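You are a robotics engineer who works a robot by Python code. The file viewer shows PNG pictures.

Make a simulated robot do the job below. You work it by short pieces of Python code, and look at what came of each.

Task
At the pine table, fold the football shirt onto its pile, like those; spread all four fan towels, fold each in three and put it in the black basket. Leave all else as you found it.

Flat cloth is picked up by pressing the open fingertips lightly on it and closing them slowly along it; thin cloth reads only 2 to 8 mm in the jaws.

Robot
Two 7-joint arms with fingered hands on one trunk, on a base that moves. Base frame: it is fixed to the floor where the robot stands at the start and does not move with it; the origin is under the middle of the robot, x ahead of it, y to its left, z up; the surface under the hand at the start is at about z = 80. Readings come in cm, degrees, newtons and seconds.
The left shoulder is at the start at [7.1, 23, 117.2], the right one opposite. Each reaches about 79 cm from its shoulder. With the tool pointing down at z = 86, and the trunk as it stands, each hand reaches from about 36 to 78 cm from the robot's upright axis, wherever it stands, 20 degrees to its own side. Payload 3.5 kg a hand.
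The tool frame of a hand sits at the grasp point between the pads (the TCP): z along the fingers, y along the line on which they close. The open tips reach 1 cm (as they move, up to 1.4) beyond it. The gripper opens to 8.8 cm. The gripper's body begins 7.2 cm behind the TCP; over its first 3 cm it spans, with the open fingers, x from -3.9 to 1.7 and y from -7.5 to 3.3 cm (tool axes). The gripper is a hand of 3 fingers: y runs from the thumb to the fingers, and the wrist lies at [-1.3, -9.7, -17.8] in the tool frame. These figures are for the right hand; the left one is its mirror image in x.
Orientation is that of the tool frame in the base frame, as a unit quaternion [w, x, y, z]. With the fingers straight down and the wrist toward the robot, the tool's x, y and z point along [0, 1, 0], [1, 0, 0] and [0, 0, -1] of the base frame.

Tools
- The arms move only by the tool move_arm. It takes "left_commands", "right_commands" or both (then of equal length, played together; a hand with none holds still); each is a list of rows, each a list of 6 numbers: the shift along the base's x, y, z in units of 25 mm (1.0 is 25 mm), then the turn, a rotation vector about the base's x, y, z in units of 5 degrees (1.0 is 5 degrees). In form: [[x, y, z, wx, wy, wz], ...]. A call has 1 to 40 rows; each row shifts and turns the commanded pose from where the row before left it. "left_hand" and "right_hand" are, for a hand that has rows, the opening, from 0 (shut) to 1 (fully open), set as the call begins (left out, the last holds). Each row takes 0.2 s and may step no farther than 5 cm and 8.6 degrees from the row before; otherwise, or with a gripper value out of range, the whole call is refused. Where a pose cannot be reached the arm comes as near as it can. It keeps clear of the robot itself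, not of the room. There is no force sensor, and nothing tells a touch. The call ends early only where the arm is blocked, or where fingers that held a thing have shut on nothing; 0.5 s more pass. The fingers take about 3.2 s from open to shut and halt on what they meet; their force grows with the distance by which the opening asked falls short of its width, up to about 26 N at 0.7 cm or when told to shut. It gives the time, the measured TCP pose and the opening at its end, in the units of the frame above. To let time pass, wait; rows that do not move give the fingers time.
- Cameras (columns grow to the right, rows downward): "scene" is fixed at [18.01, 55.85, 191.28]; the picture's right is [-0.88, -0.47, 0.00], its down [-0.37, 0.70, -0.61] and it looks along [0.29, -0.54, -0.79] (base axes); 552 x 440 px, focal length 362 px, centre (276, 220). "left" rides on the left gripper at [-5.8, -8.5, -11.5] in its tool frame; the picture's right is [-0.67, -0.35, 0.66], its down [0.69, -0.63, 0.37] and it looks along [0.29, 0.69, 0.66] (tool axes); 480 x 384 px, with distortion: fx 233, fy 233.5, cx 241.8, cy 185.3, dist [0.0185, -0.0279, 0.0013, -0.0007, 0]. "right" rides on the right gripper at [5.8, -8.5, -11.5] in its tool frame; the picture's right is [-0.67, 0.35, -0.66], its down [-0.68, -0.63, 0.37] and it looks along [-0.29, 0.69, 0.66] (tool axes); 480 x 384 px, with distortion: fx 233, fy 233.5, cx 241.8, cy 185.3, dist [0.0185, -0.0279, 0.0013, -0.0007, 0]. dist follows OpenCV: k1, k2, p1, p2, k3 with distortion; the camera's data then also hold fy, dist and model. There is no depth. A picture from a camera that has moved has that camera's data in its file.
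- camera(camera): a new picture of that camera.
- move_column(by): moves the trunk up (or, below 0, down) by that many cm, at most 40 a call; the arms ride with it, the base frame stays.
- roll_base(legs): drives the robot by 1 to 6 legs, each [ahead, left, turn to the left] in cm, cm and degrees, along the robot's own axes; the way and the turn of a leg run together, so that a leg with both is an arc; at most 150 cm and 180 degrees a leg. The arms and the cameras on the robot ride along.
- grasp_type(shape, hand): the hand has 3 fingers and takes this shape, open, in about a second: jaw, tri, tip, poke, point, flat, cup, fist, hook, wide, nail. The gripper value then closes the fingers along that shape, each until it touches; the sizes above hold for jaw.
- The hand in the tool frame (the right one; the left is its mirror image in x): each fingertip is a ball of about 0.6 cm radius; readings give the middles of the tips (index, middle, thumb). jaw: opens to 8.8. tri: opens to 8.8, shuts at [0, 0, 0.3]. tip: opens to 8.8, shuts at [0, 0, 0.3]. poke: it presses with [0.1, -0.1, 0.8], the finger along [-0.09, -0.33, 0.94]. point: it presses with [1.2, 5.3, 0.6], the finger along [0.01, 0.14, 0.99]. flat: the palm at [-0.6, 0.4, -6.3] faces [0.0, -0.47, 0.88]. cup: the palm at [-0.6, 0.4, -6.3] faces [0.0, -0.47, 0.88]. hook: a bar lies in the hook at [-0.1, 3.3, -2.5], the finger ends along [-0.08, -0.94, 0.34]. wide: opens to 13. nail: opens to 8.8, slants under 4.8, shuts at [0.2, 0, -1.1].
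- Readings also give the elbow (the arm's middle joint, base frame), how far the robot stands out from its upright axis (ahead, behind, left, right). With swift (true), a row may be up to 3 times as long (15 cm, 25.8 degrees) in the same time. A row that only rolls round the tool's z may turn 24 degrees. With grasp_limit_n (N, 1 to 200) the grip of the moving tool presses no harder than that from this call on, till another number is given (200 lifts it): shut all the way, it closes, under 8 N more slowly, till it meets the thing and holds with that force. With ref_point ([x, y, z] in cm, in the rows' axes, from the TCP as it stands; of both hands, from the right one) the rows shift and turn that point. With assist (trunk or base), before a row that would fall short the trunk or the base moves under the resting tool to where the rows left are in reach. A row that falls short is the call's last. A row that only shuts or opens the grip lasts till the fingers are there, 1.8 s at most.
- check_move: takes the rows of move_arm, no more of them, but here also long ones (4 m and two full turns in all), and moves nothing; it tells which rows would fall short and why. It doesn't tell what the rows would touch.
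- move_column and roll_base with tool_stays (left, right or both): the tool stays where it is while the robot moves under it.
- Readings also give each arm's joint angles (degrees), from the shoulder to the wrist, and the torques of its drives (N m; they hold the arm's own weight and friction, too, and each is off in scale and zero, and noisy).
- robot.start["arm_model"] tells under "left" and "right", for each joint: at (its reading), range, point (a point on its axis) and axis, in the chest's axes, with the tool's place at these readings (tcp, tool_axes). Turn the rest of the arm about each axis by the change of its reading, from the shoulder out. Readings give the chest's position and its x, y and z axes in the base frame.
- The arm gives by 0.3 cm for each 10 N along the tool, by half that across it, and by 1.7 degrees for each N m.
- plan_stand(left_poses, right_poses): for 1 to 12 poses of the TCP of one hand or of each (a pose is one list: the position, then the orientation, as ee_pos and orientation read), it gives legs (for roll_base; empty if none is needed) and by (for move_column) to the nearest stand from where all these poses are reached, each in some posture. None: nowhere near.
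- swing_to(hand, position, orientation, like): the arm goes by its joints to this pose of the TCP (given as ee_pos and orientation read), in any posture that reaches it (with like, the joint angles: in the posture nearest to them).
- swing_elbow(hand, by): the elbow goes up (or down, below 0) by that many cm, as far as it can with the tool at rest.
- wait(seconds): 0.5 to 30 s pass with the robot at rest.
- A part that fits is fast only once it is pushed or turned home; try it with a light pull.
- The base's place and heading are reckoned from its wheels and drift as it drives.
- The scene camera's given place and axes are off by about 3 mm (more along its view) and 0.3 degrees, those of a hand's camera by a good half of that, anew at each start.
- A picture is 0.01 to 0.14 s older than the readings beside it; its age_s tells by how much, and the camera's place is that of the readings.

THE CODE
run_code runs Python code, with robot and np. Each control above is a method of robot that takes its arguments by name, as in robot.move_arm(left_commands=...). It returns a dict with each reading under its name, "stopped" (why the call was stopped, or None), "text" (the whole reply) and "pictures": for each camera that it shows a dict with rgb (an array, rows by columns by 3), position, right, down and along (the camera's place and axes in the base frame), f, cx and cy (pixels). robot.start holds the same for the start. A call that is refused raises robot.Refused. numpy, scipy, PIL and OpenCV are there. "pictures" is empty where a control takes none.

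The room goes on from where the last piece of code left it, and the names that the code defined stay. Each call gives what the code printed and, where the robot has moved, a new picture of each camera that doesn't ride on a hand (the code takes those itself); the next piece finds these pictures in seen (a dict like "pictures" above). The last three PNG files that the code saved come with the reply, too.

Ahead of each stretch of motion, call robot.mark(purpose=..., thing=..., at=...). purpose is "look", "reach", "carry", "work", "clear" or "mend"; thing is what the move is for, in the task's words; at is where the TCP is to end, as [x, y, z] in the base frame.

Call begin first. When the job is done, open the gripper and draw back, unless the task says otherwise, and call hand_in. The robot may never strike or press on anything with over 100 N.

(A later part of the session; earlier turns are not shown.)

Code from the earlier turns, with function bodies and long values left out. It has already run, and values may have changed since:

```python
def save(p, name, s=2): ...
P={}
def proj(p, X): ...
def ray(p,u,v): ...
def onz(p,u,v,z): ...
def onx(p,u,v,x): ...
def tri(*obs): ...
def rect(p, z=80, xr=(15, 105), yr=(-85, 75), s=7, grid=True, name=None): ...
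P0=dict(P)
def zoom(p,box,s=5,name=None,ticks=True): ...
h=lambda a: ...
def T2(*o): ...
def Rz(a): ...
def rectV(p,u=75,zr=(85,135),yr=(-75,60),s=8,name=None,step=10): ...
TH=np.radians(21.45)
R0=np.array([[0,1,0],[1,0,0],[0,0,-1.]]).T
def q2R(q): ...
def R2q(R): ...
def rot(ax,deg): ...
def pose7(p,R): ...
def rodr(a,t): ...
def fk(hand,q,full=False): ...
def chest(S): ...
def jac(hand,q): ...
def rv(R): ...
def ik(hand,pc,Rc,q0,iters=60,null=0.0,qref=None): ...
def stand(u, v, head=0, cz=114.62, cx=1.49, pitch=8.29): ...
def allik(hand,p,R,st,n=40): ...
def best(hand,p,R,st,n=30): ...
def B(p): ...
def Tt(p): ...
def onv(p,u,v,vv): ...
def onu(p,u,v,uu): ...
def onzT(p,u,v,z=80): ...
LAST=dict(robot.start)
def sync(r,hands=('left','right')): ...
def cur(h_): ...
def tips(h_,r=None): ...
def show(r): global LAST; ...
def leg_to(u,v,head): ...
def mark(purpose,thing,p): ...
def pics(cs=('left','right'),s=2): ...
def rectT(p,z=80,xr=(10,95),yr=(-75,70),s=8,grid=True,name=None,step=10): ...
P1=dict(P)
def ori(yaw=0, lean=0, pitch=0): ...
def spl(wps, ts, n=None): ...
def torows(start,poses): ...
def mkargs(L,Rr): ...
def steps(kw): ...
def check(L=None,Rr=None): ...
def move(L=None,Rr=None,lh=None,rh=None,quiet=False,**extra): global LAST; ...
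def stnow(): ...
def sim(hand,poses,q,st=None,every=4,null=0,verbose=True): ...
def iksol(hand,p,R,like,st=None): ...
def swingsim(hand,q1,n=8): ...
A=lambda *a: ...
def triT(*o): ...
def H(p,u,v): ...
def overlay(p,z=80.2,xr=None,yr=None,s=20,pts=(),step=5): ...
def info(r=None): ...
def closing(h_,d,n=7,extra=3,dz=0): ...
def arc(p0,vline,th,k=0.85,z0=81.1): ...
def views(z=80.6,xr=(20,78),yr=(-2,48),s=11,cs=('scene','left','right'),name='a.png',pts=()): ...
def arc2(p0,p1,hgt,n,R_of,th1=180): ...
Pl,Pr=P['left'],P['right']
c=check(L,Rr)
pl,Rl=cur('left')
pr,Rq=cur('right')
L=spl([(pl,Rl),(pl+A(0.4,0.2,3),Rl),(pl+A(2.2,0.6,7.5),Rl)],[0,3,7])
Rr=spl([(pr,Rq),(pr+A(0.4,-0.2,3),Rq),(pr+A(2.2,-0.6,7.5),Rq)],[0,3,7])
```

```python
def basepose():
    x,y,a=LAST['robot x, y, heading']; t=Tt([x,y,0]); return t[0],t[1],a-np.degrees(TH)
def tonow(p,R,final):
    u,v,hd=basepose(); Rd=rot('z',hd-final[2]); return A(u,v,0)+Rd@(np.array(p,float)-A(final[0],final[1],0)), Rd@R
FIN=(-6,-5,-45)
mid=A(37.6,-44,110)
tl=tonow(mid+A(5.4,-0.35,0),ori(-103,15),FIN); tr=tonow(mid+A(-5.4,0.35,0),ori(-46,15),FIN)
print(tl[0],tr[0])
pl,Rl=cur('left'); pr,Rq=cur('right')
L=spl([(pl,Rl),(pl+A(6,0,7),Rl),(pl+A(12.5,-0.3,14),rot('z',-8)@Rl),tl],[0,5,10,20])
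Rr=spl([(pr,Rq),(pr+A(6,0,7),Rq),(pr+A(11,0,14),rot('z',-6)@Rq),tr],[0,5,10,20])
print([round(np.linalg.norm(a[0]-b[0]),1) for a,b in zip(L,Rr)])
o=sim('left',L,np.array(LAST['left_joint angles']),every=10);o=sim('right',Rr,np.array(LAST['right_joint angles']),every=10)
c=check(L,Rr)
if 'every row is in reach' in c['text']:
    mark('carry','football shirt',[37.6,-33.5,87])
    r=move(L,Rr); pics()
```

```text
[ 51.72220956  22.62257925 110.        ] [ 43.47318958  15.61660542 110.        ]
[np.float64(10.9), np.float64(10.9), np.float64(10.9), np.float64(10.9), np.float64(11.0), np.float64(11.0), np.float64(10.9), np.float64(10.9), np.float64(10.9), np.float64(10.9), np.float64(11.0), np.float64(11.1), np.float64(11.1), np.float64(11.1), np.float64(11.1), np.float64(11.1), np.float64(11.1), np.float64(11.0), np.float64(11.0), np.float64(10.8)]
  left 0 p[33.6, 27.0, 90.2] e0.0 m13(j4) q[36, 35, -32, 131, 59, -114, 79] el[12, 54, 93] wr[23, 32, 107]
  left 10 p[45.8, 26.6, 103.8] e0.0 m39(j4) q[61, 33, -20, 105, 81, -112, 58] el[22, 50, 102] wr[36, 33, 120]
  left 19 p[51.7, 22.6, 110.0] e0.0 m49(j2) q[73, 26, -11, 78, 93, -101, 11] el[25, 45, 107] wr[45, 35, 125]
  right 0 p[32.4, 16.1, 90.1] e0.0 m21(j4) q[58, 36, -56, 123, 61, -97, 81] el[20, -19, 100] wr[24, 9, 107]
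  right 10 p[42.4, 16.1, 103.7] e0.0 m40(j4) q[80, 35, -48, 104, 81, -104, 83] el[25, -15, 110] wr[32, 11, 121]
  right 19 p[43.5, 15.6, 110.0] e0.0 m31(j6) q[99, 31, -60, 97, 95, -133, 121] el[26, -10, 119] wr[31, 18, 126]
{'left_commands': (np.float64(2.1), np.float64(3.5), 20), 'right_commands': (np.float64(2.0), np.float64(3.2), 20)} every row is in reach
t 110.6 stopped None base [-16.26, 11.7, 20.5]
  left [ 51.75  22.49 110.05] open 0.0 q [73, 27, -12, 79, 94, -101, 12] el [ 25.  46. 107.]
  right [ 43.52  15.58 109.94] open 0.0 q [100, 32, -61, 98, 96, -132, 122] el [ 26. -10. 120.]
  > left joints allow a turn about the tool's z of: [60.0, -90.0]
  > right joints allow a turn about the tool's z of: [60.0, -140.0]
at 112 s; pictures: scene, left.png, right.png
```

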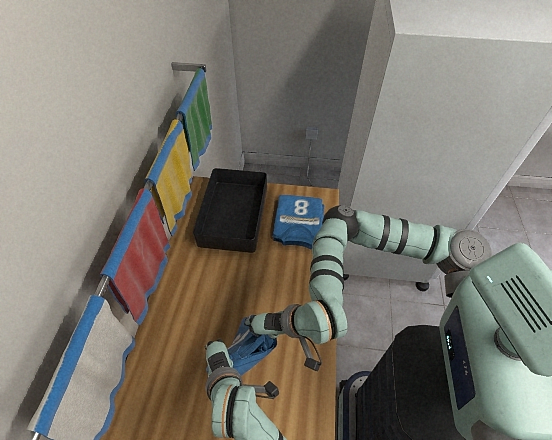

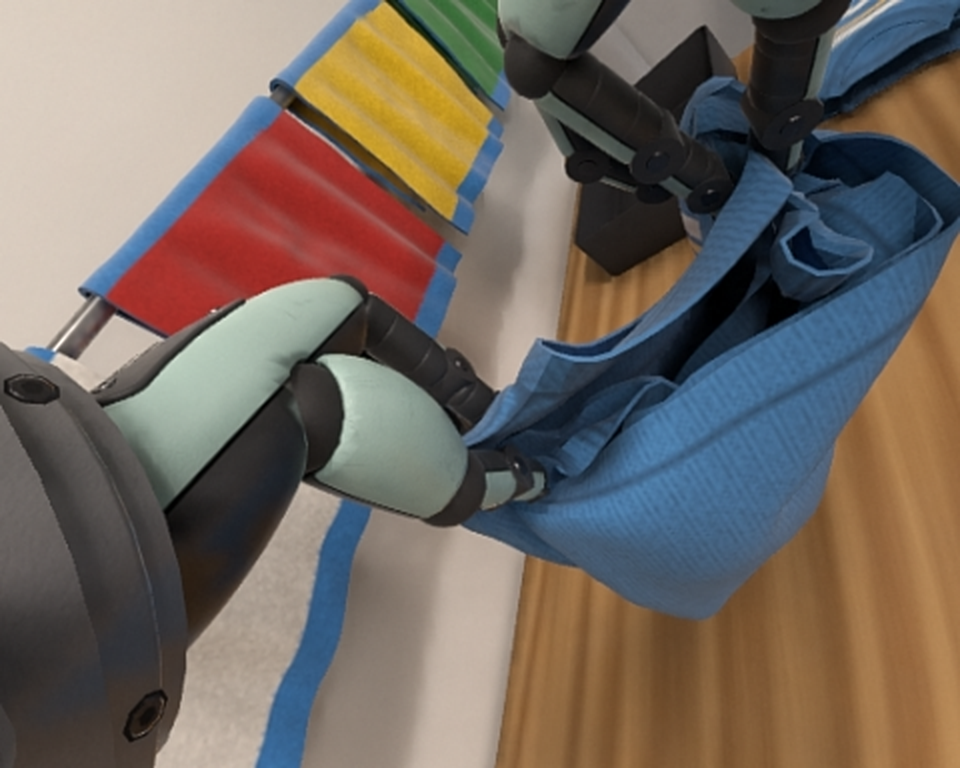

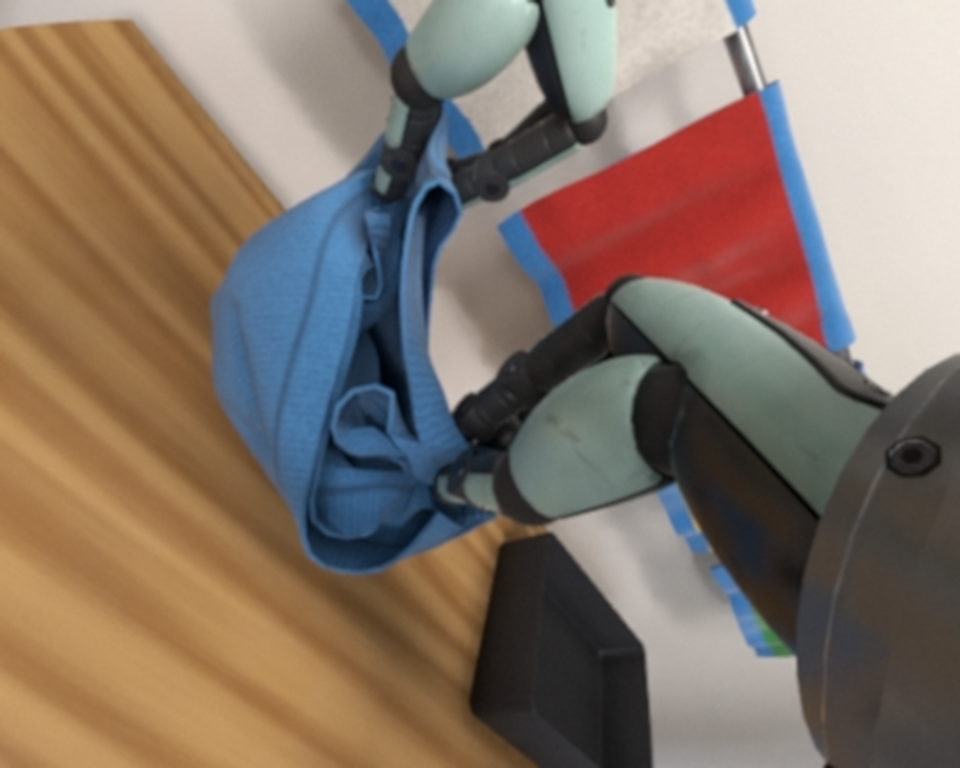

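```python
lg=leg_to(*FIN); print(lg)
r=robot.roll_base(legs=[lg]); show(r); sync(r); print(basepose()); pics(); P['scene']=robot.camera(camera='scene')['pictures']['scene']
views(z=84,xr=(18,60),yr=(-62,-15),s=11)
```

```text
[13.318815522569968, -18.664777662709163, -44.05]
t 114.7 stopped None base [-3.52, -7.77, -22.3]
  left [ 43.61 -44.09 110.05] open 0.0 q [73, 27, -12, 79, 94, -101, 12] el [ 40.  -9. 107.]
  right [ 32.82 -43.47 110.03] open 0.0 q [100, 32, -61, 98, 96, -132, 122] el [  3. -51. 120.]
(np.float64(-6.117599057950863), np.float64(-5.944601060303266), np.float64(-43.75))
at 116 s; pictures: scene, left.png, right.png, a.png
```

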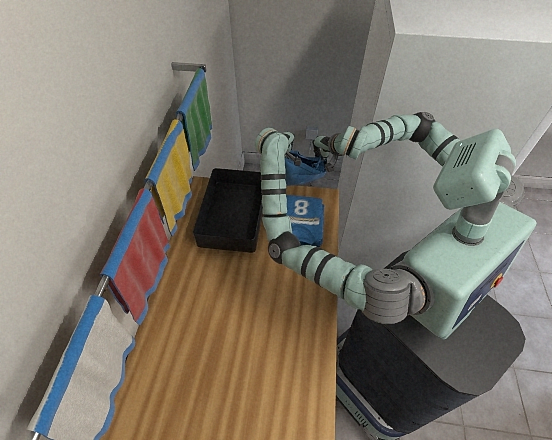

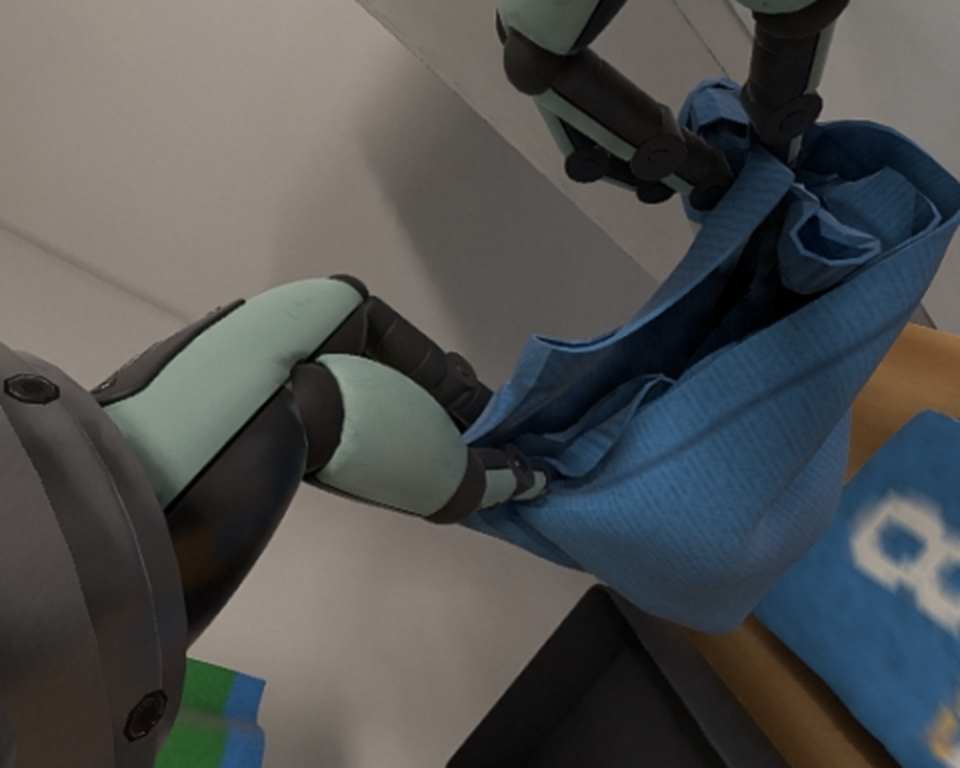

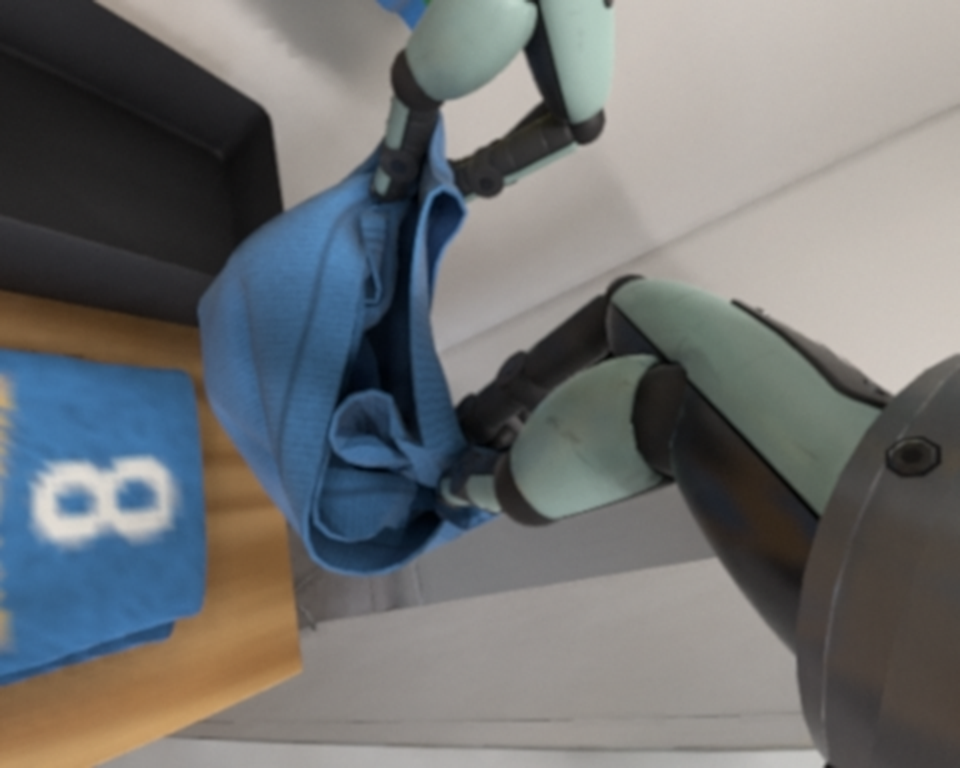

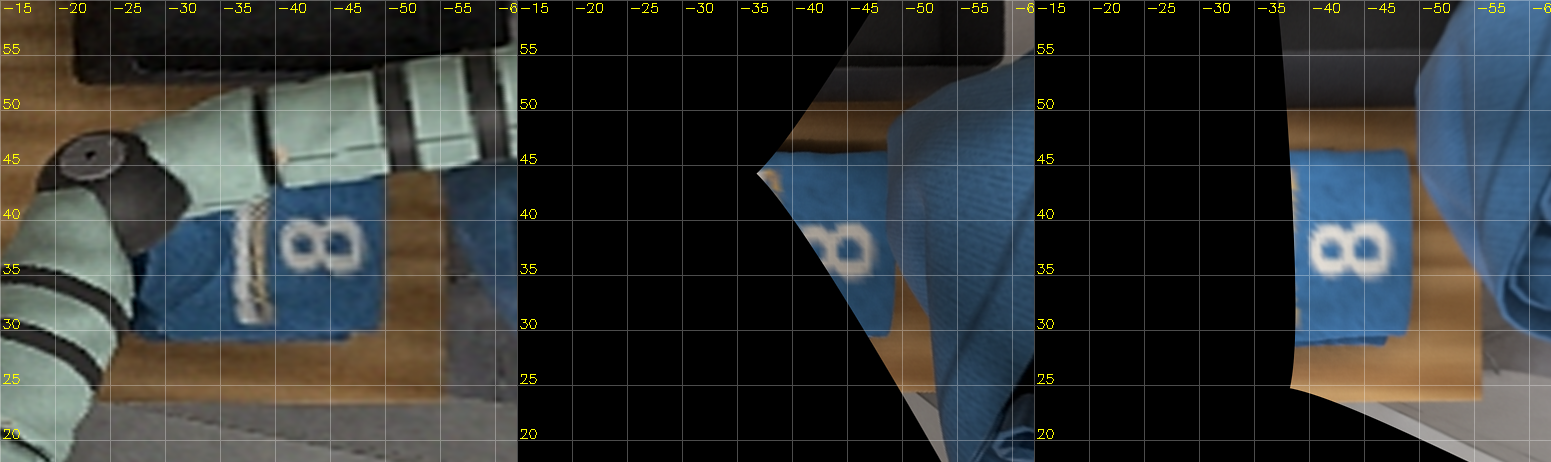

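```python
Pl,Pr=P['left'],P['right']
print(triT(H(Pl,738,628),H(Pr,200,305)))
zoom(P['scene'],(260,120,350,210),10,'a.png')
for px in [(288,180),(305,182),(322,178),(326,168)]:
    print(px,[onv(P['scene'],*px,v).round(1) for v in (-42,-45)])
```

```text
(array([ 44.89, -43.06,  95.95]), array([0.2, 0.2]))
(288, 180) [array([ 42.9, -42. , 100.5]), array([ 43.1, -45. ,  97.4])]
(305, 182) [array([ 37. , -42. , 100.2]), array([ 37. , -45. ,  97.1])]
(322, 178) [array([ 31.4, -42. , 102.8]), array([ 31.2, -45. ,  99.8])]
(326, 168) [array([ 30.6, -42. , 107.6]), array([ 30.4, -45. , 104.8])]
at 116 s; pictures: a.png
```

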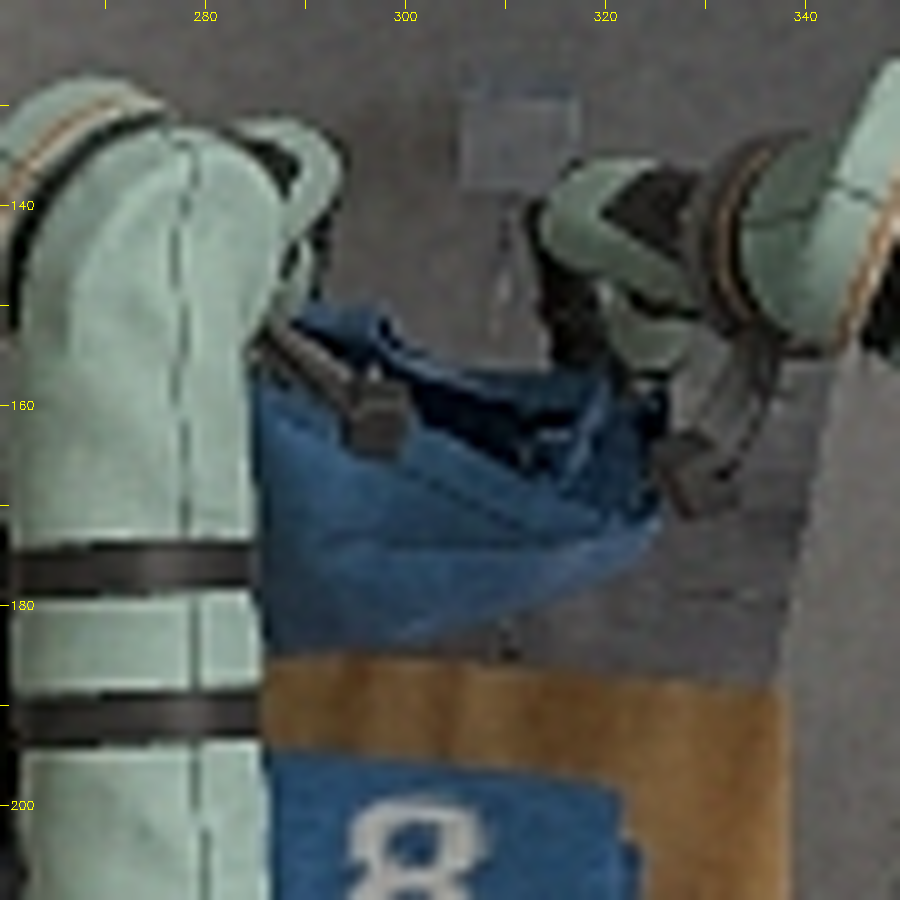

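```python
def pair(mid,Rl,Rq,half=A(5.4,-0.3,0)): return (mid+half,Rl),(mid-half,Rq)
W=[pair(A(38,-46.5,100.5),ori(-103,15),ori(-46,15)),pair(A(38,-41.5,96.5),ori(-103,15),ori(-46,15)),pair(A(38,-37,91.8),ori(-103,15),ori(-46,12)),pair(A(38,-34.2,87.2),ori(-103,12),ori(-46,10))]
L=spl([cur('left')]+[w[0] for w in W],[0,7,11,15,20]); Rr=spl([cur('right')]+[w[1] for w in W],[0,7,11,15,20])
o=sim('right',Rr,np.array(LAST['right_joint angles']),every=6)
c=check(L,Rr)
if 'every row is in reach' in c['text']:
    mark('carry','football shirt',[38,-34.2,87.2])
    r=move(L,Rr); pics(); P['scene']=robot.camera(camera='scene')['pictures']['scene']
    views(z=85.5,xr=(20,56),yr=(-56,-20),s=15)
```

```text
right 0 p[32.8, -44.5, 108.5] e0.0 m34(j6) q[97, 32, -61, 98, 92, -130, 120] el[2, -51, 118] wr[25, -34, 124]
  right 6 p[32.6, -46.2, 100.5] e0.0 m41(j6) q[88, 32, -64, 99, 79, -123, 118] el[1, -52, 113] wr[25, -36, 116]
  right 12 p[32.6, -38.7, 94.1] e0.0 m36(j6) q[85, 22, -71, 100, 78, -128, 132] el[4, -49, 109] wr[25, -29, 110]
  right 18 p[32.6, -34.2, 88.0] e0.0 m36(j7) q[80, 15, -76, 97, 72, -125, 136] el[5, -46, 106] wr[25, -25, 104]
  right 19 p[32.6, -33.9, 87.2] e0.0 m36(j7) q[80, 15, -76, 96, 71, -124, 136] el[5, -46, 105] wr[25, -25, 104]
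{'left_commands': (np.float64(1.9), np.float64(0.6), 20), 'right_commands': (np.float64(1.9), np.float64(0.8), 20)} every row is in reach
t 120.7 stopped None base [-3.51, -7.77, -22.3]
  left [ 43.36 -34.59  87.13] open 0.0 q [38, 28, -11, 95, 85, -87, -7] el [36.  3. 92.]
  right [ 32.6  -34.04  87.18] open 0.0 q [80, 15, -76, 97, 71, -124, 136] el [  5. -46. 106.]
  > left joints allow a turn about the tool's z of: [230.0, -60.0]
  > right joints allow a turn about the tool's z of: [20.0, -180.0]
at 123 s; pictures: scene, left.png, right.png, a.png
```

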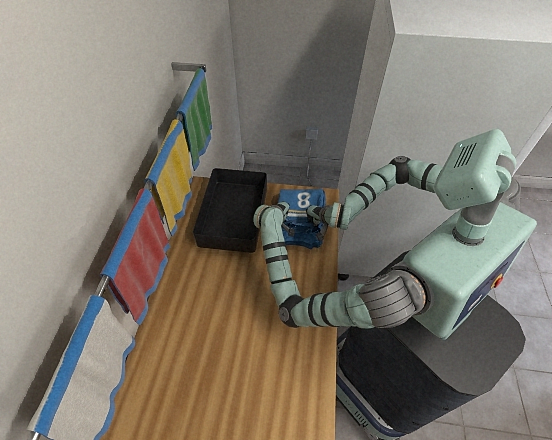

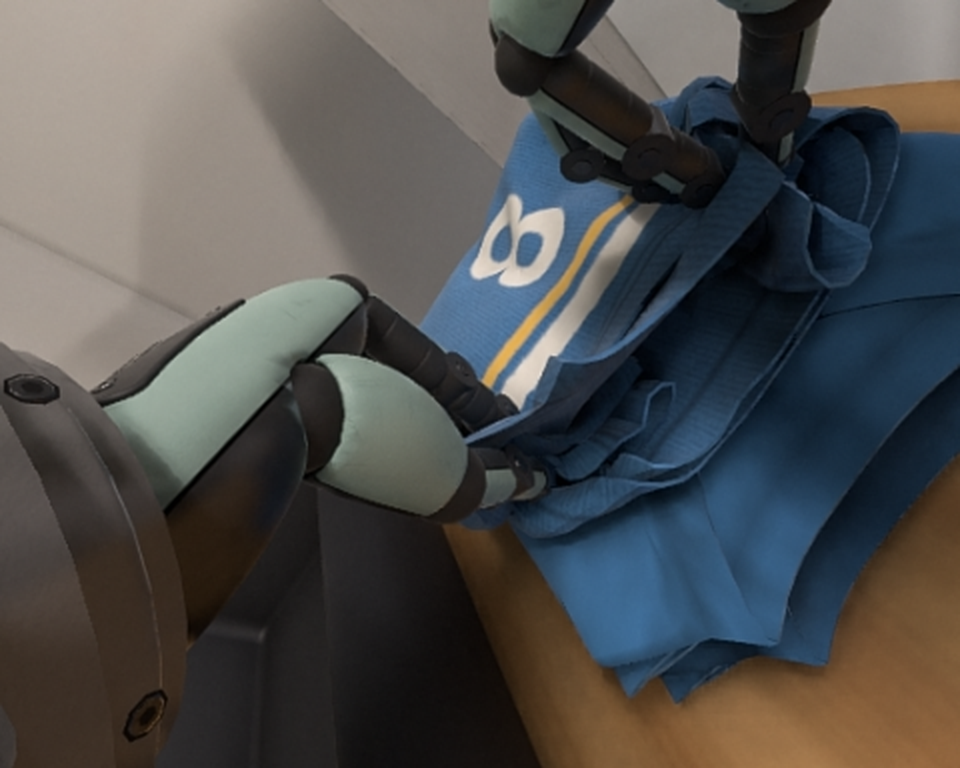

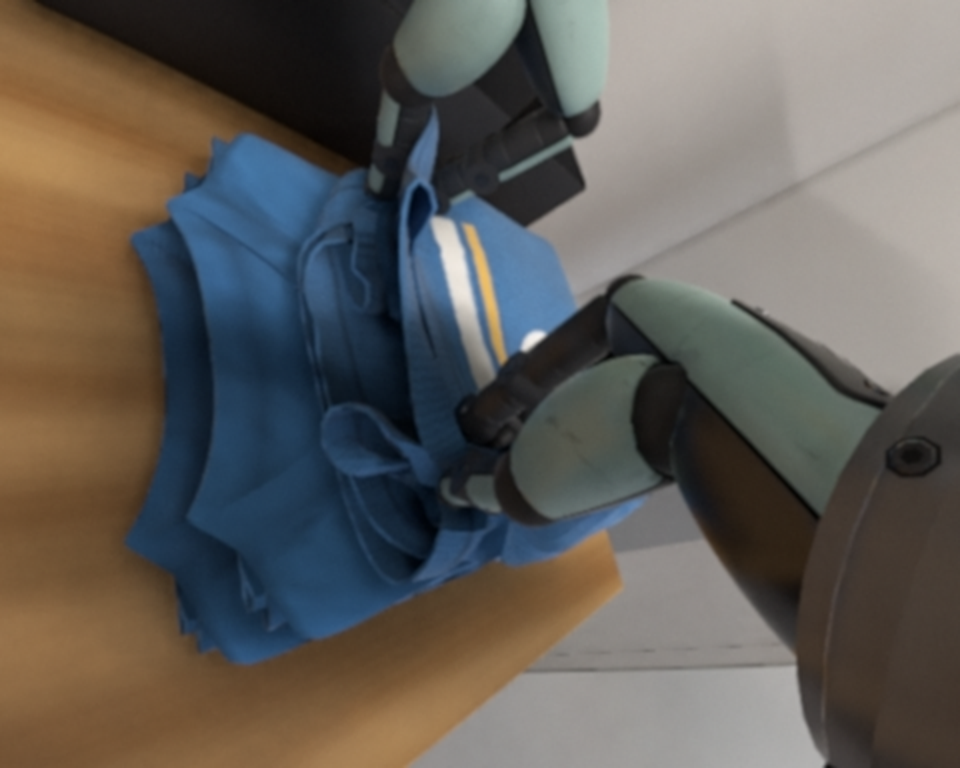

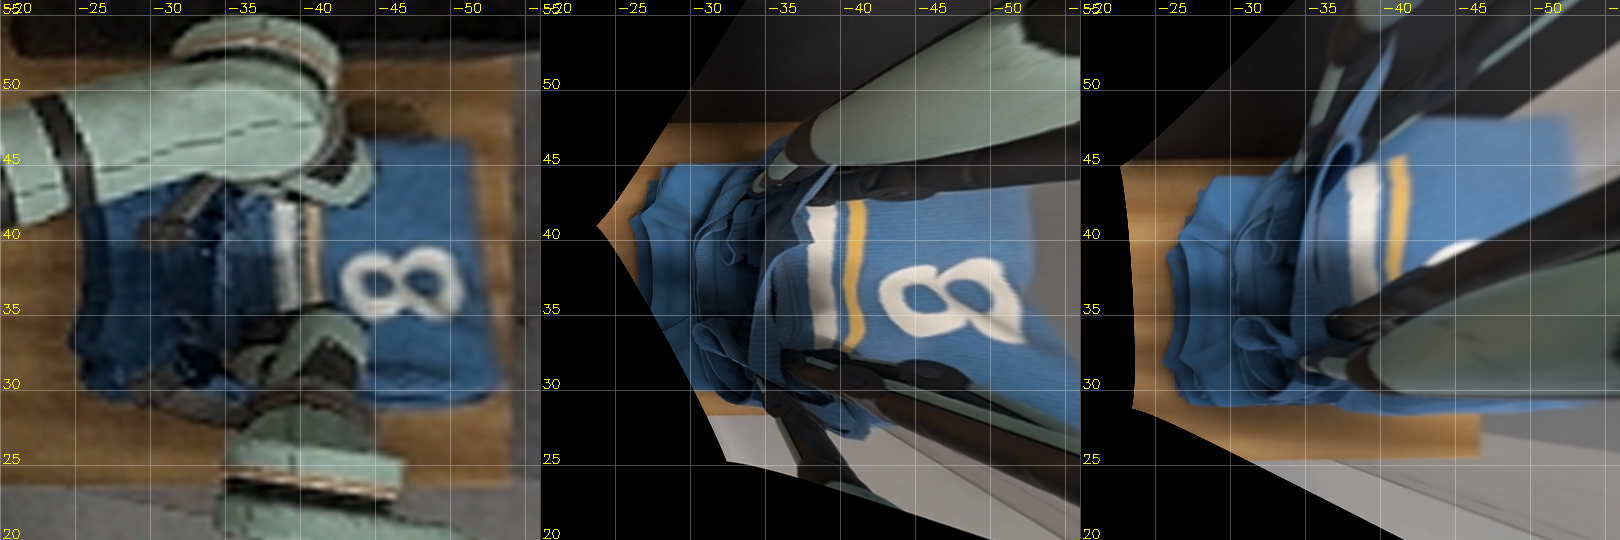

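```python
L=spl([cur('left'),(A(43.5,-32.6,86.8),ori(-101,14))],[0,5]); Rr=spl([cur('right'),(A(32.6,-31.2,86.8),ori(-48,12))],[0,5])
L2=spl([L[-1],(A(43.5,-31.4,86.9),ori(-101,18)),(A(43.5,-26.5,88),ori(-101,18)),(A(44,-22,93),ori(-95,12))],[0,4,9,13])
Rr2=spl([Rr[-1],(A(32.3,-30.2,86.9),ori(-48,14)),(A(32.3,-25.5,88),ori(-42,12)),(A(32,-23,93),ori(-30,6))],[0,4,9,13])
o=sim('left',L+L2,np.array(LAST['left_joint angles']),every=6)
c=check(L+L2,Rr+Rr2)
if 'every row is in reach' in c['text']:
    mark('carry','football shirt',[38,-32,86.8])
    r=move(L,Rr,quiet=True)
    mark('clear','football shirt',[38,-22,93])
    r=move(L2,Rr2,0.32,0.32); pics(); P['scene']=robot.camera(camera='scene')['pictures']['scene']
    views(z=86,xr=(20,56),yr=(-56,-20),s=15)
```

```text
left 0 p[43.4, -34.1, 87.1] e0.0 m49(j4) q[38, 28, -11, 95, 84, -86, -7] el[36, 3, 92] wr[47, -21, 103]
  left 6 p[43.5, -32.2, 86.8] e0.0 m45(j4) q[32, 28, -8, 99, 84, -83, -10] el[34, 5, 91] wr[47, -18, 101]
  left 12 p[43.5, -27.6, 87.6] e0.0 m37(j4) q[25, 32, -3, 107, 90, -84, -11] el[34, 10, 90] wr[47, -13, 102]
  left 17 p[44.0, -22.0, 93.0] e0.0 m27(j4) q[24, 45, 0, 117, 97, -91, 8] el[37, 14, 94] wr[46, -9, 108]
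{'left_commands': (np.float64(2.0), np.float64(2.1), 18), 'right_commands': (np.float64(1.8), np.float64(3.4), 18)} every row is in reach
t 131.6 stopped None base [-3.52, -7.77, -22.3]
  left [ 43.94 -22.1   92.92] open 2.92 q [24, 44, 0, 118, 97, -92, 9] el [37. 14. 94.]
  right [ 31.93 -23.25  92.94] open 2.88 q [84, 7, -70, 103, 81, -130, 133] el [  8. -42. 107.]
  > left joints allow a turn about the tool's z of: [250.0, -100.0]
  > right joints allow a turn about the tool's z of: [30.0, -170.0]
at 132 s; pictures: scene, left.png, right.png, a.png
```

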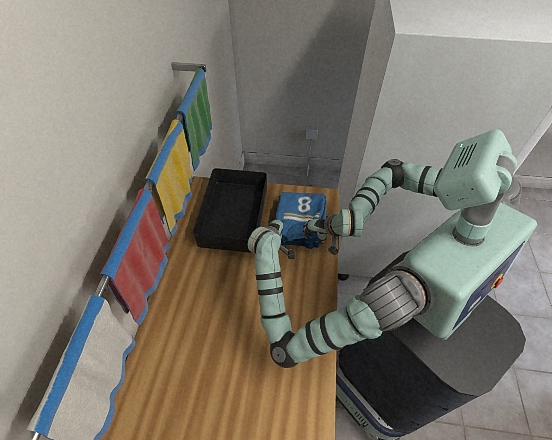

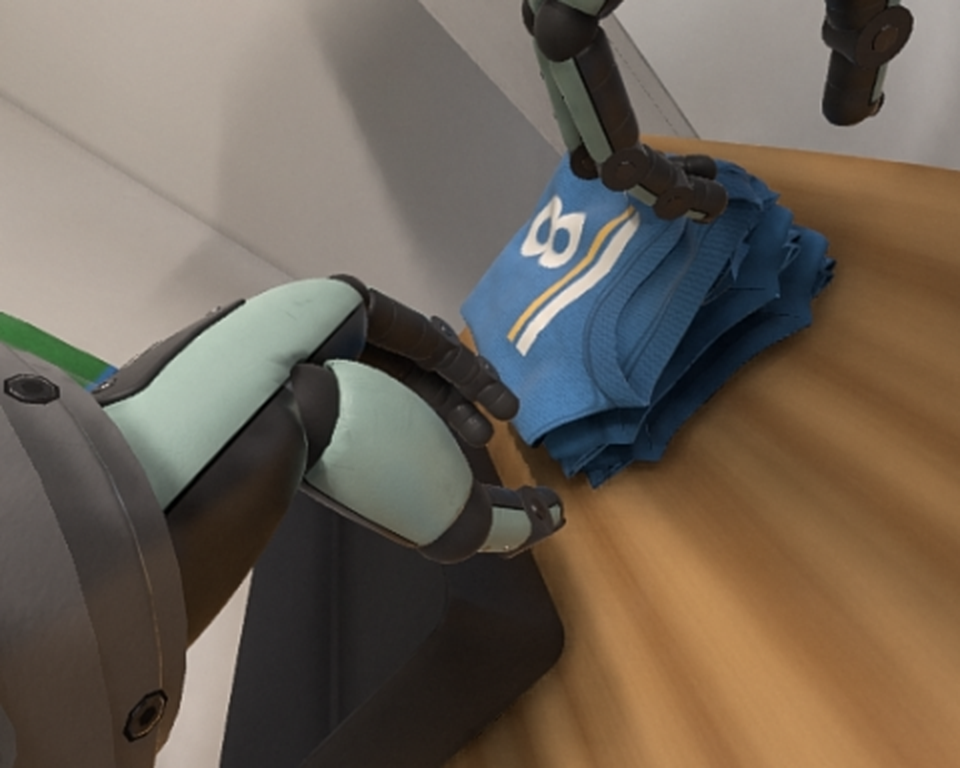

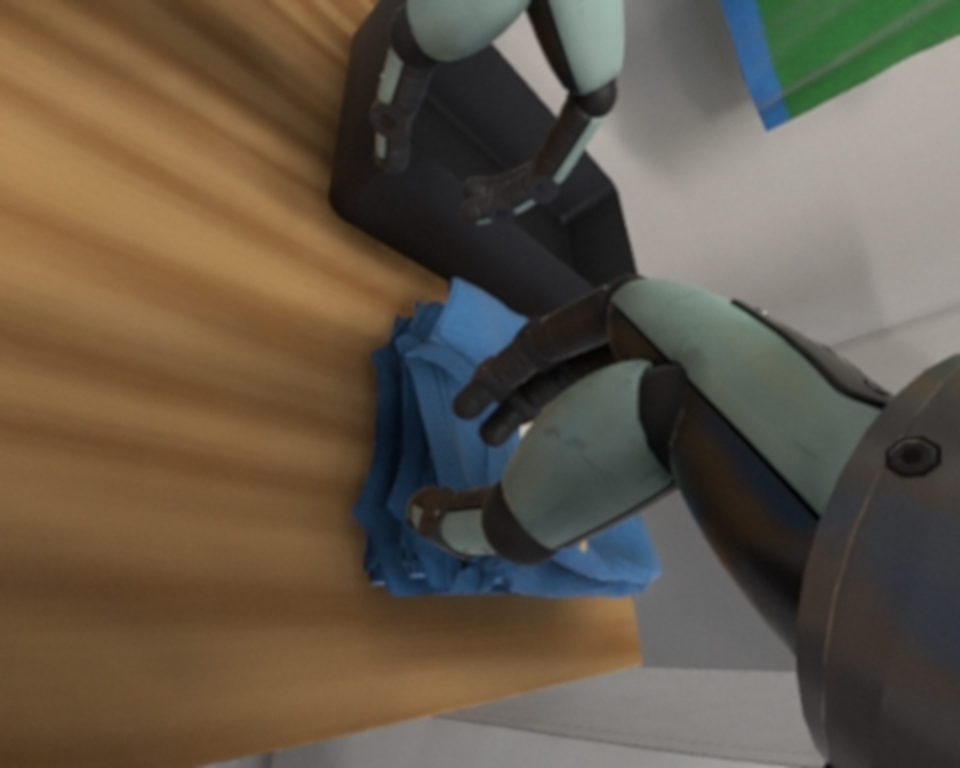

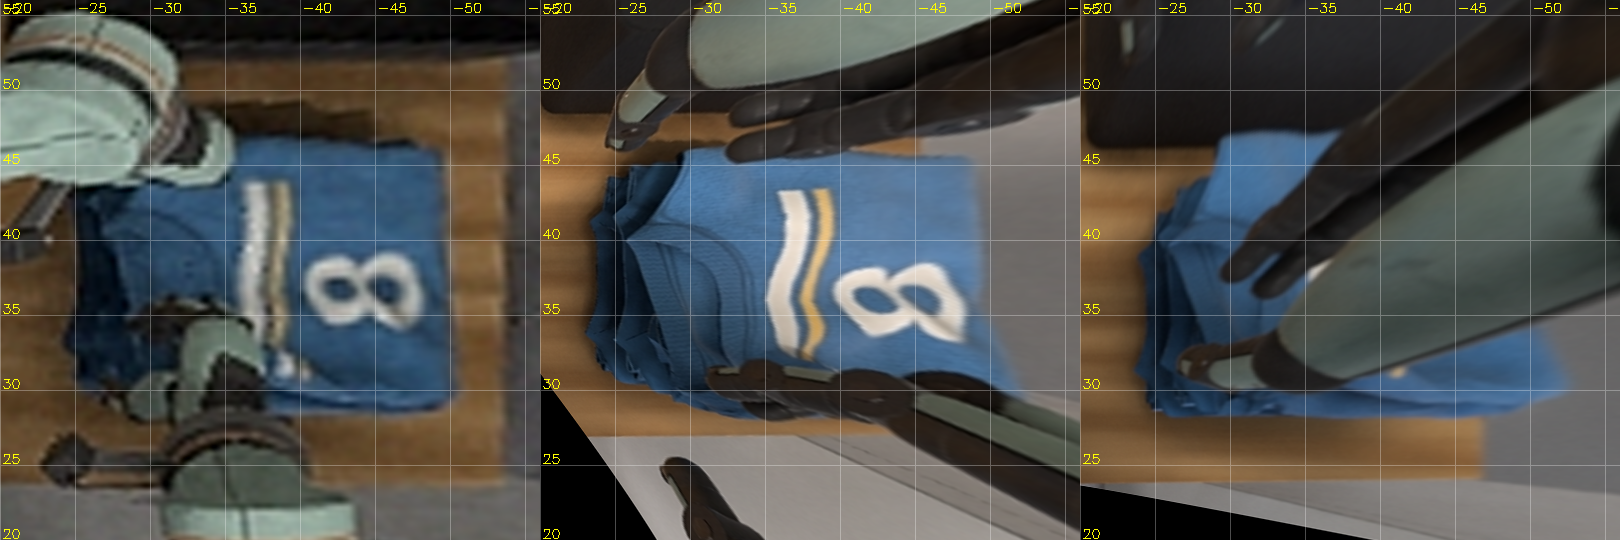

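```python
P4=dict(P)
zoom(P1['left'],(230,0,430,200),5,'a.png'); zoom(P1['right'],(100,0,340,170),4,'b.png'); zoom(P0['scene'],(100,100,220,350),4,'c.png')
print('rail',triT((P1['left'],266,30),(P1['right'],246,11)))
for u in (76,77,78): print(u,'red back',onu(P0['scene'],127,312.5,u).round(1),'green back',onu(P0['left'],321,47,u).round(1),'yel',onu(P0['scene'],162.5,223,u).round(1))
```

```text
rail (array([ 72.89,  16.32, 126.69]), array([0., 0.]))
76 red back [ 76.   14.8 110.5] green back [ 76.  -39.8 108.1] yel [ 76.  -12.3 109.9]
77 red back [ 77.   14.  108.4] green back [ 77.  -40.7 107.2] yel [ 77.  -13.8 107.8]
78 red back [ 78.   13.2 106.3] green back [ 78.  -41.6 106.4] yel [ 78.  -15.2 105.7]
at 132 s; pictures: a.png, b.png, c.png
```

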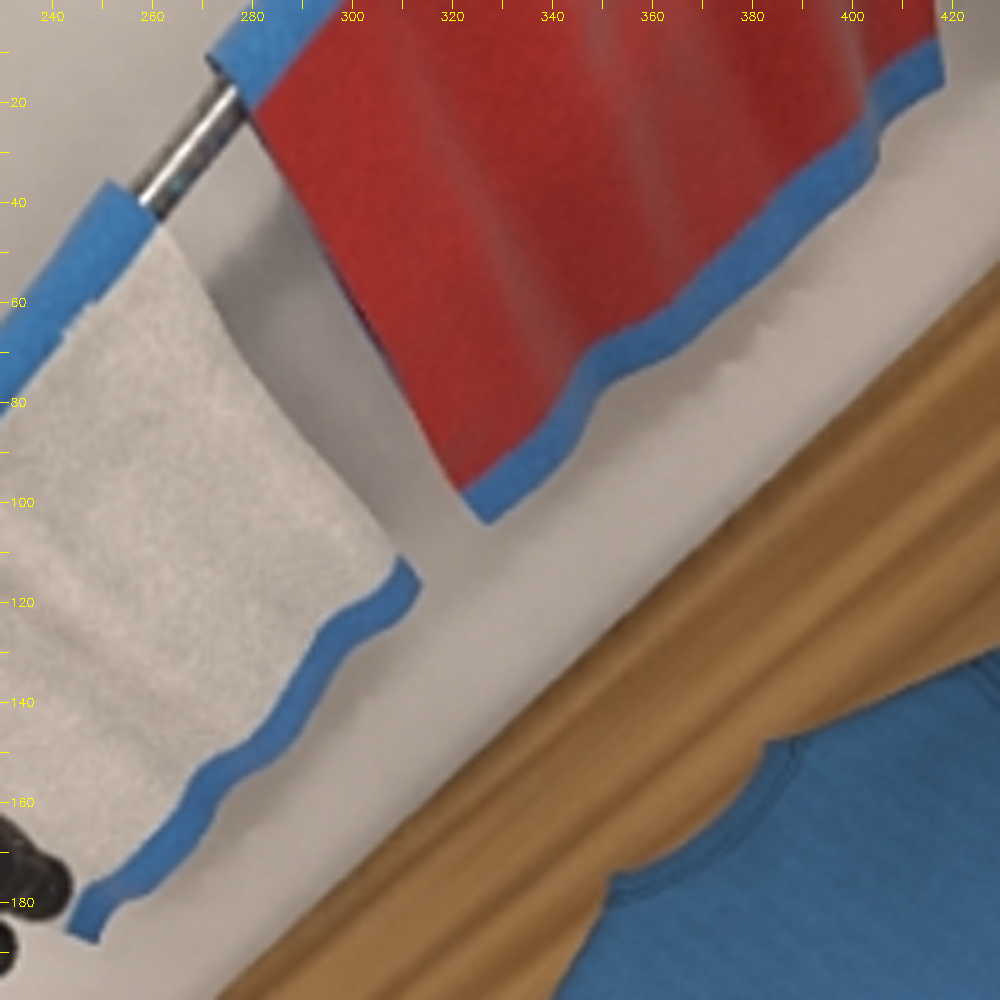

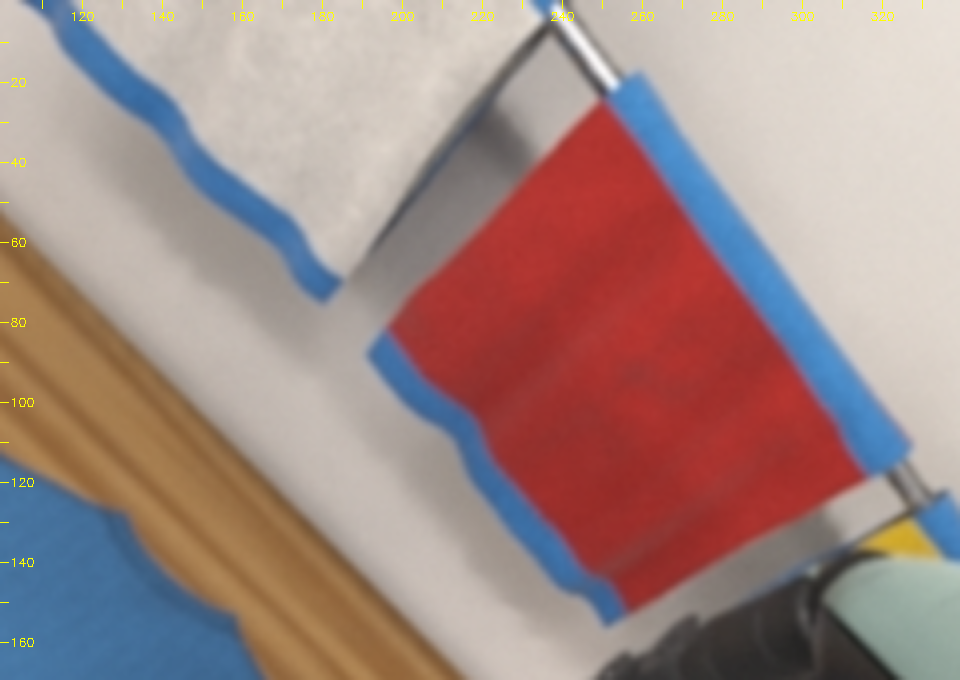

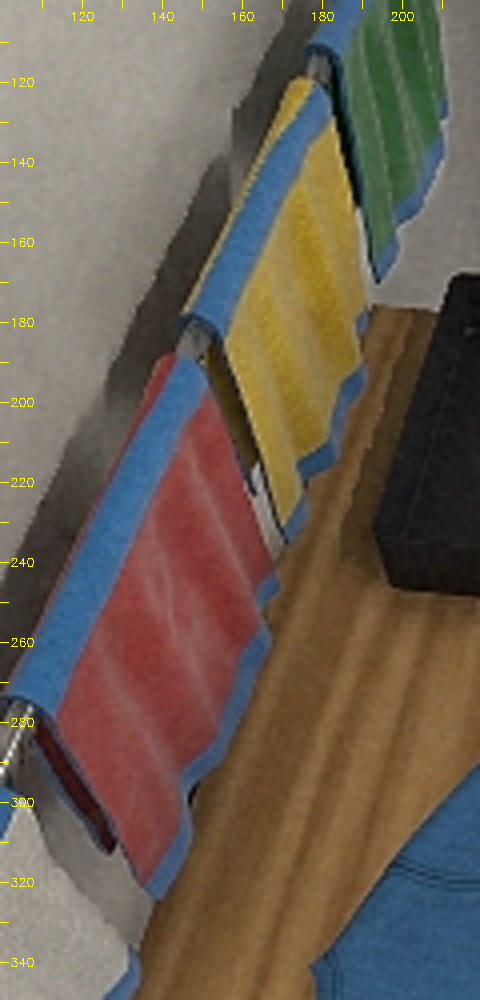

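```python
def mir(R): return np.diag([1,-1,1.])@R@np.diag([-1,1,1.])
HS=np.array([[0,0,1],[0,-1,0],[1,0,0.]]).T   # right handshake: x up, y right, z ahead
def hs(a=50,p=0,roll=0): return rot('y',-p)@rot('z',a)@rot('x',roll)@HS
for nm,R in [('hs50',hs(50)),('hs45 p15',hs(45,15)),('hs35 p25 roll30',hs(35,25,30)),('palm up 45',hs(0,45,90)),('hs50 down60',hs(50,-60)),('hs35 roll30 down50',hs(35,-50,30))]:
    print(nm,'x',R[:,0].round(2),'y',R[:,1].round(2),'z',R[:,2].round(2),'wrist',(R@A(-1.3,-9.7,-17.8)).round(1),'cam',(R@A(5.8,-8.5,-11.5)).round(1))
    for p,st in (([73,-10,105],stand(0,0)),) if 'down' not in nm else (([26,-10,83],stand(-11,0)),):
        o=allik('right',p,R,st,50)
        for sg in (-1,1):
            c=sorted([x for x in o if np.sign(x[1][5])==sg],key=lambda x:x[2][2])
            for x in c[::max(1,len(c)//3)]: print('     ',round(x[0]),x[1].round().astype(int),x[2].round())
```

```text
hs50 x [0. 0. 1.] y [ 0.77 -0.64  0.  ] z [0.64 0.77 0.  ] wrist [-18.9  -7.4  -1.3] cam [-13.9  -3.3   5.8]
      25 [ 49   2   6  79  19 -32  91] [ 28. -21.  93.]
      7 [ 55 -16  32  79  30 -39  54] [ 27. -13.  95.]
      16 [  73   45  -68   80  -11  -43 -156] [ 34. -37. 108.]
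      2 [ 53  26 -26  79 162  32 -49] [ 30. -32.  97.]
      12 [ 62  38 -47  80 152  37 -20] [ 32. -36. 102.]
hs45 p15 x [-0.26  0.    0.97] y [ 0.68 -0.71  0.18] z [0.68 0.71 0.18] wrist [-18.4  -5.7  -6.3] cam [-15.2  -2.1   1.9]
      22 [ 48  -1   6  71 -13  -4 102] [ 27. -20.  92.]
      19 [48 -4 10 71 28 -5 57] [ 27. -19.  92.]
      3 [ 55 -20  38  72  71 -22  -2] [ 26. -12.  95.]
      35 [  94   38 -112   73  -10  -75 -106] [ 37. -31. 115.]
      4 [  48   -3    9   71 -160    5 -119] [ 27. -19.  92.]
      12 [  48   -4   10   71 -152    5 -128] [ 27. -19.  92.]
      4 [  55  -19   37   72 -120   22  168] [ 26. -12.  95.]
      43 [ 80  41 -88  73 121  64  22] [ 35. -34. 110.]
hs35 p25 roll30 x [-0.11 -0.41  0.91] y [ 0.66 -0.71 -0.24] z [0.74 0.57 0.35] wrist [-19.5  -2.8  -5. ] cam [-14.8  -2.9   3.3]
      12 [ 49 -11  14  75 -21 -15 128] [ 26. -16.  93.]
      0 [ 55 -23  35  75  26 -15  62] [ 25. -10.  95.]
      46 [  68   36  -64   76  -19  -60 -126] [ 34. -33. 104.]
      40 [  94   38 -107   76    3  -75  -92] [ 37. -31. 115.]
      0 [  54  -22   34   75 -164   15 -122] [ 25. -10.  95.]
      0 [  55  -23   35   75 -163   15 -124] [ 25. -10.  95.]
      40 [ 52  19 -29  75 124  40   0] [ 30. -28.  95.]
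      36 [ 66  34 -60  76 128  58  20] [ 33. -33. 103.]
palm up 45 x [-0. -1.  0.] y [ 0.71 -0.   -0.71] z [0.71 0.   0.71] wrist [-19.4   1.3  -5.7] cam [-14.1  -5.8  -2.1]
      24 [  50    1  -10   70  -52  -30 -107] [ 28. -20.  93.]
      0 [ 54 -23  29  70 -19  -6 171] [ 25. -10.  95.]
      51 [ 68  28 -62  71 -21 -63 -61] [ 34. -30. 103.]
      28 [ 101   28 -119   71   15  -80  -18] [ 38. -25. 117.]
      23 [ 50   0 -10  70 112  30  58] [ 28. -20.  93.]
      31 [ 52   8 -20  70 114  38  64] [ 29. -23.  94.]
      41 [ 57  18 -38  70 118  49  73] [ 31. -27.  97.]
      40 [ 66  27 -58  71 124  61  83] [ 34. -29. 102.]
hs50 down60 x [0.87 0.   0.5 ] y [ 0.38 -0.64 -0.66] z [ 0.32  0.77 -0.56] wrist [-10.6  -7.4  15.7] cam [-1.9 -3.3 14.9]
      8 [  -1    3  -17  136   42 -116  143] [ -8. -25.  84.]
      6 [   8   26  -29  137   49 -110  166] [ -3. -36.  86.]
      6 [  35   54  -59  138   49  -93 -163] [  9. -45.  98.]
      0 [ 115   33 -147  137   22  -65  -85] [ 25. -26. 124.]
      8 [  -6  -15  -11  136  138  116 -133] [-10. -16.  85.]
      7 [  6  23 -27 137 156 111 -89] [ -4. -34.  86.]
hs35 roll30 down50 x [ 0.85 -0.41  0.34] y [-0.06 -0.71 -0.7 ] z [ 0.53  0.57 -0.63] wrist [-9.9 -2.8 17.5] cam [-0.6 -2.9 15.1]
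      5 [   6    3  -26  135   47 -142 -167] [ -4. -24.  84.]
      0 [   0  -11  -21  134   32 -135  172] [ -7. -17.  85.]
      6 [  -2  -15  -20  134   27 -133  166] [ -8. -15.  85.]
      8 [ 102   43 -123  136   58  -75  -92] [ 25. -32. 120.]
      10 [   5    0  -25  134  115  141 -100] [ -5. -23.  84.]
      0 [ 100   44 -120  136 -164   77   43] [ 25. -33. 119.]
      0 [ 100   44 -120  136 -164   77   43] [ 25. -33. 119.]
at 132 s; pictures: none, as the robot has not moved
```

```python
print(LAST['chest position'],LAST['trunk travel left (down, up)'])
def pu(p,yaw=0): # right hand palm up, fingers pointing p degrees above ahead
    return rot('z',yaw)@hs(0,p,90)
J7=A(0,0.602,0.799)
def turnover(Ra,Rb,s,sgn):
    # from Ra to Rb: swing the wrist axis the short way and roll about it in the sense sgn
    a=Ra@J7; b=Rb@J7; ax=np.cross(a,b); ang=np.degrees(np.arctan2(np.linalg.norm(ax),a@b))
    Sw=lambda t: rot(ax,ang*t) if ang>1e-3 else np.eye(3)
    w=rv((Sw(1)@Ra).T@Rb); r=np.degrees(w@J7)
    if abs(r)>90 and np.sign(r)!=sgn: r+=360*sgn
    return Sw(s)@Ra@rot(J7,r*s)
st=stand(0,0,0,cz=119.6,cx=1.0,pitch=6.5)
q=np.array([55,41,-45,95,56,-71,62.])
path=[(A(40+20*s,-14+4*s,98+0*s),turnover(ori(0),pu(50),s,-1)) for s in np.linspace(0,1,13)]
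path+=spl([path[-1],(A(74,-10,105),pu(50)),(A(58,-10,125),pu(35)),(A(46,-10,147),pu(10)),(A(69,-10,126),pu(-15)),(A(48,-10,103),pu(-40)),(A(28,-10,83),pu(-60)),(A(25,-11,88),pu(-70))],[0,3,6,9,12,15,18,21])
path+=[(A(25+3*s,-11-2*np.sin(np.pi*s),88+2*np.sin(np.pi*s)-2*s),turnover(pu(-70),ori(10),s,1)) for s in np.linspace(0,1,13)]
path+=spl([path[-1],(A(28,-9.5,81),ori(10)),(A(41,-9.5,91),ori(10,0,22)),(A(53,-9.5,83.5),ori(10,0,45)),(A(68,-9.5,81),ori(0)),(A(56,-9.5,91),ori(0,0,-17)),(A(44,-9.5,84),ori(0,0,-35))],[0,3,6,9,12,15,18])
o=sim('right',path,q,st,3,null=4)
```

```text
[-2.07, -7.91, 114.56] [-22.2, 23.2]
  right 0 p[40.0, -14.0, 98.0] e0.0 m4(j4) q[52, 52, -48, 140, 83, -128, 125] el[27, -43, 108] wr[30, -15, 116]
  right 3 p[45.0, -13.0, 98.0] e0.0 m9(j4) q[60, 49, -64, 135, 57, -119, 82] el[30, -40, 110] wr[31, -12, 112]
  right 6 p[50.0, -12.0, 98.0] e0.0 m19(j4) q[66, 44, -80, 125, 32, -114, 45] el[32, -37, 110] wr[32, -9, 106]
  right 9 p[55.0, -11.0, 98.0] e0.0 m36(j4) q[69, 38, -93, 108, 10, -109, 11] el[33, -34, 109] wr[35, -8, 98]
  right 12 p[60.0, -10.0, 98.0] e0.0 m50(j3) q[67, 30, -97, 83, -9, -103, -23] el[33, -31, 107] wr[41, -9, 91]
  right 15 p[74.0, -10.0, 105.0] e0.0 m44(j2) q[76, 21, -88, 51, -20, -69, -30] el[35, -25, 110] wr[55, -9, 98]
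  right 18 p[58.0, -10.0, 125.0] e0.0 m24(j4) q[78, 46, -57, 120, 35, -107, -67] el[34, -37, 117] wr[38, -9, 123]
  right 21 p[46.0, -10.0, 147.0] e0.0 m32(j6) q[127, 56, -53, 106, 121, -132, -59] el[28, -35, 141] wr[27, -9, 153]
  right 24 p[69.0, -10.0, 126.0] e0.0 m57(j6) q[104, 35, -55, 63, 97, -107, -100] el[36, -28, 129] wr[54, -9, 140]
  right 27 p[48.0, -10.0, 103.0] e0.0 m30(j4) q[88, 50, -71, 114, 113, -106, -63] el[34, -37, 122] wr[41, -9, 122]
  right 30 p[28.0, -10.0, 83.0] e0.0 m16(j4) q[67, 42, -90, 128, 93, -94, -49] el[32, -36, 110] wr[28, -9, 103]
  right 33 p[25.0, -11.0, 88.0] e0.0 m10(j4) q[74, 46, -88, 134, 110, -91, -51] el[33, -37, 114] wr[28, -10, 108]
  right 36 p[25.5, -12.0, 88.7] e0.0 m6(j4) q[79, 46, -92, 138, 99, -88, -17] el[34, -37, 116] wr[26, -10, 109]
  right 39 p[26.2, -12.9, 89.1] e0.0 m2(j4) q[80, 47, -94, 142, 86, -92, 34] el[34, -37, 117] wr[25, -11, 109]
  right 42 p[27.0, -12.7, 88.4] e0.0 m0(j4) q[111, 34, -128, 144, 57, -69, 102] el[36, -27, 129] wr[23, -12, 108]
  right 45 p[27.8, -11.5, 86.7] e0.5 m0(j4) q[114, 20, -139, 144, 46, -84, 172] el[36, -20, 128] wr[20, -13, 105]
  right 48 p[28.0, -9.7, 81.4] e0.0 m6(j4) q[61, 43, -105, 138, 40, -111, 146] el[29, -38, 107] wr[19, -13, 99]
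  right 51 p[35.8, -9.5, 88.4] e0.0 m13(j4) q[62, 51, -74, 131, 73, -99, 115] el[29, -41, 111] wr[31, -12, 108]
  right 54 p[48.8, -9.5, 86.0] e0.0 m58(j5) q[71, 37, -70, 79, 106, -91, 73] el[34, -34, 111] wr[52, -12, 106]
  right 57 p[65.1, -9.5, 81.4] e0.0 m27(j4) q[74, 14, -63, 29, 78, -64, 46] el[35, -22, 109] wr[60, -12, 101]
  right 60 p[60.9, -9.5, 88.4] e0.0 m56(j4) q[62, 36, -64, 88, 41, -78, 95] el[32, -34, 107] wr[48, -11, 104]
  right 63 p[48.0, -9.5, 88.1] e0.0 m25(j4) q[35, 36, -60, 119, 7, -95, 106] el[22, -38, 98] wr[31, -11, 99]
  right 64 p[44.0, -9.5, 84.0] e0.0 m27(j4) q[25, 34, -64, 117, -14, -89, 110] el[16, -38, 95] wr[26, -11, 93]
at 132 s; pictures: none, as the robot has not moved
```

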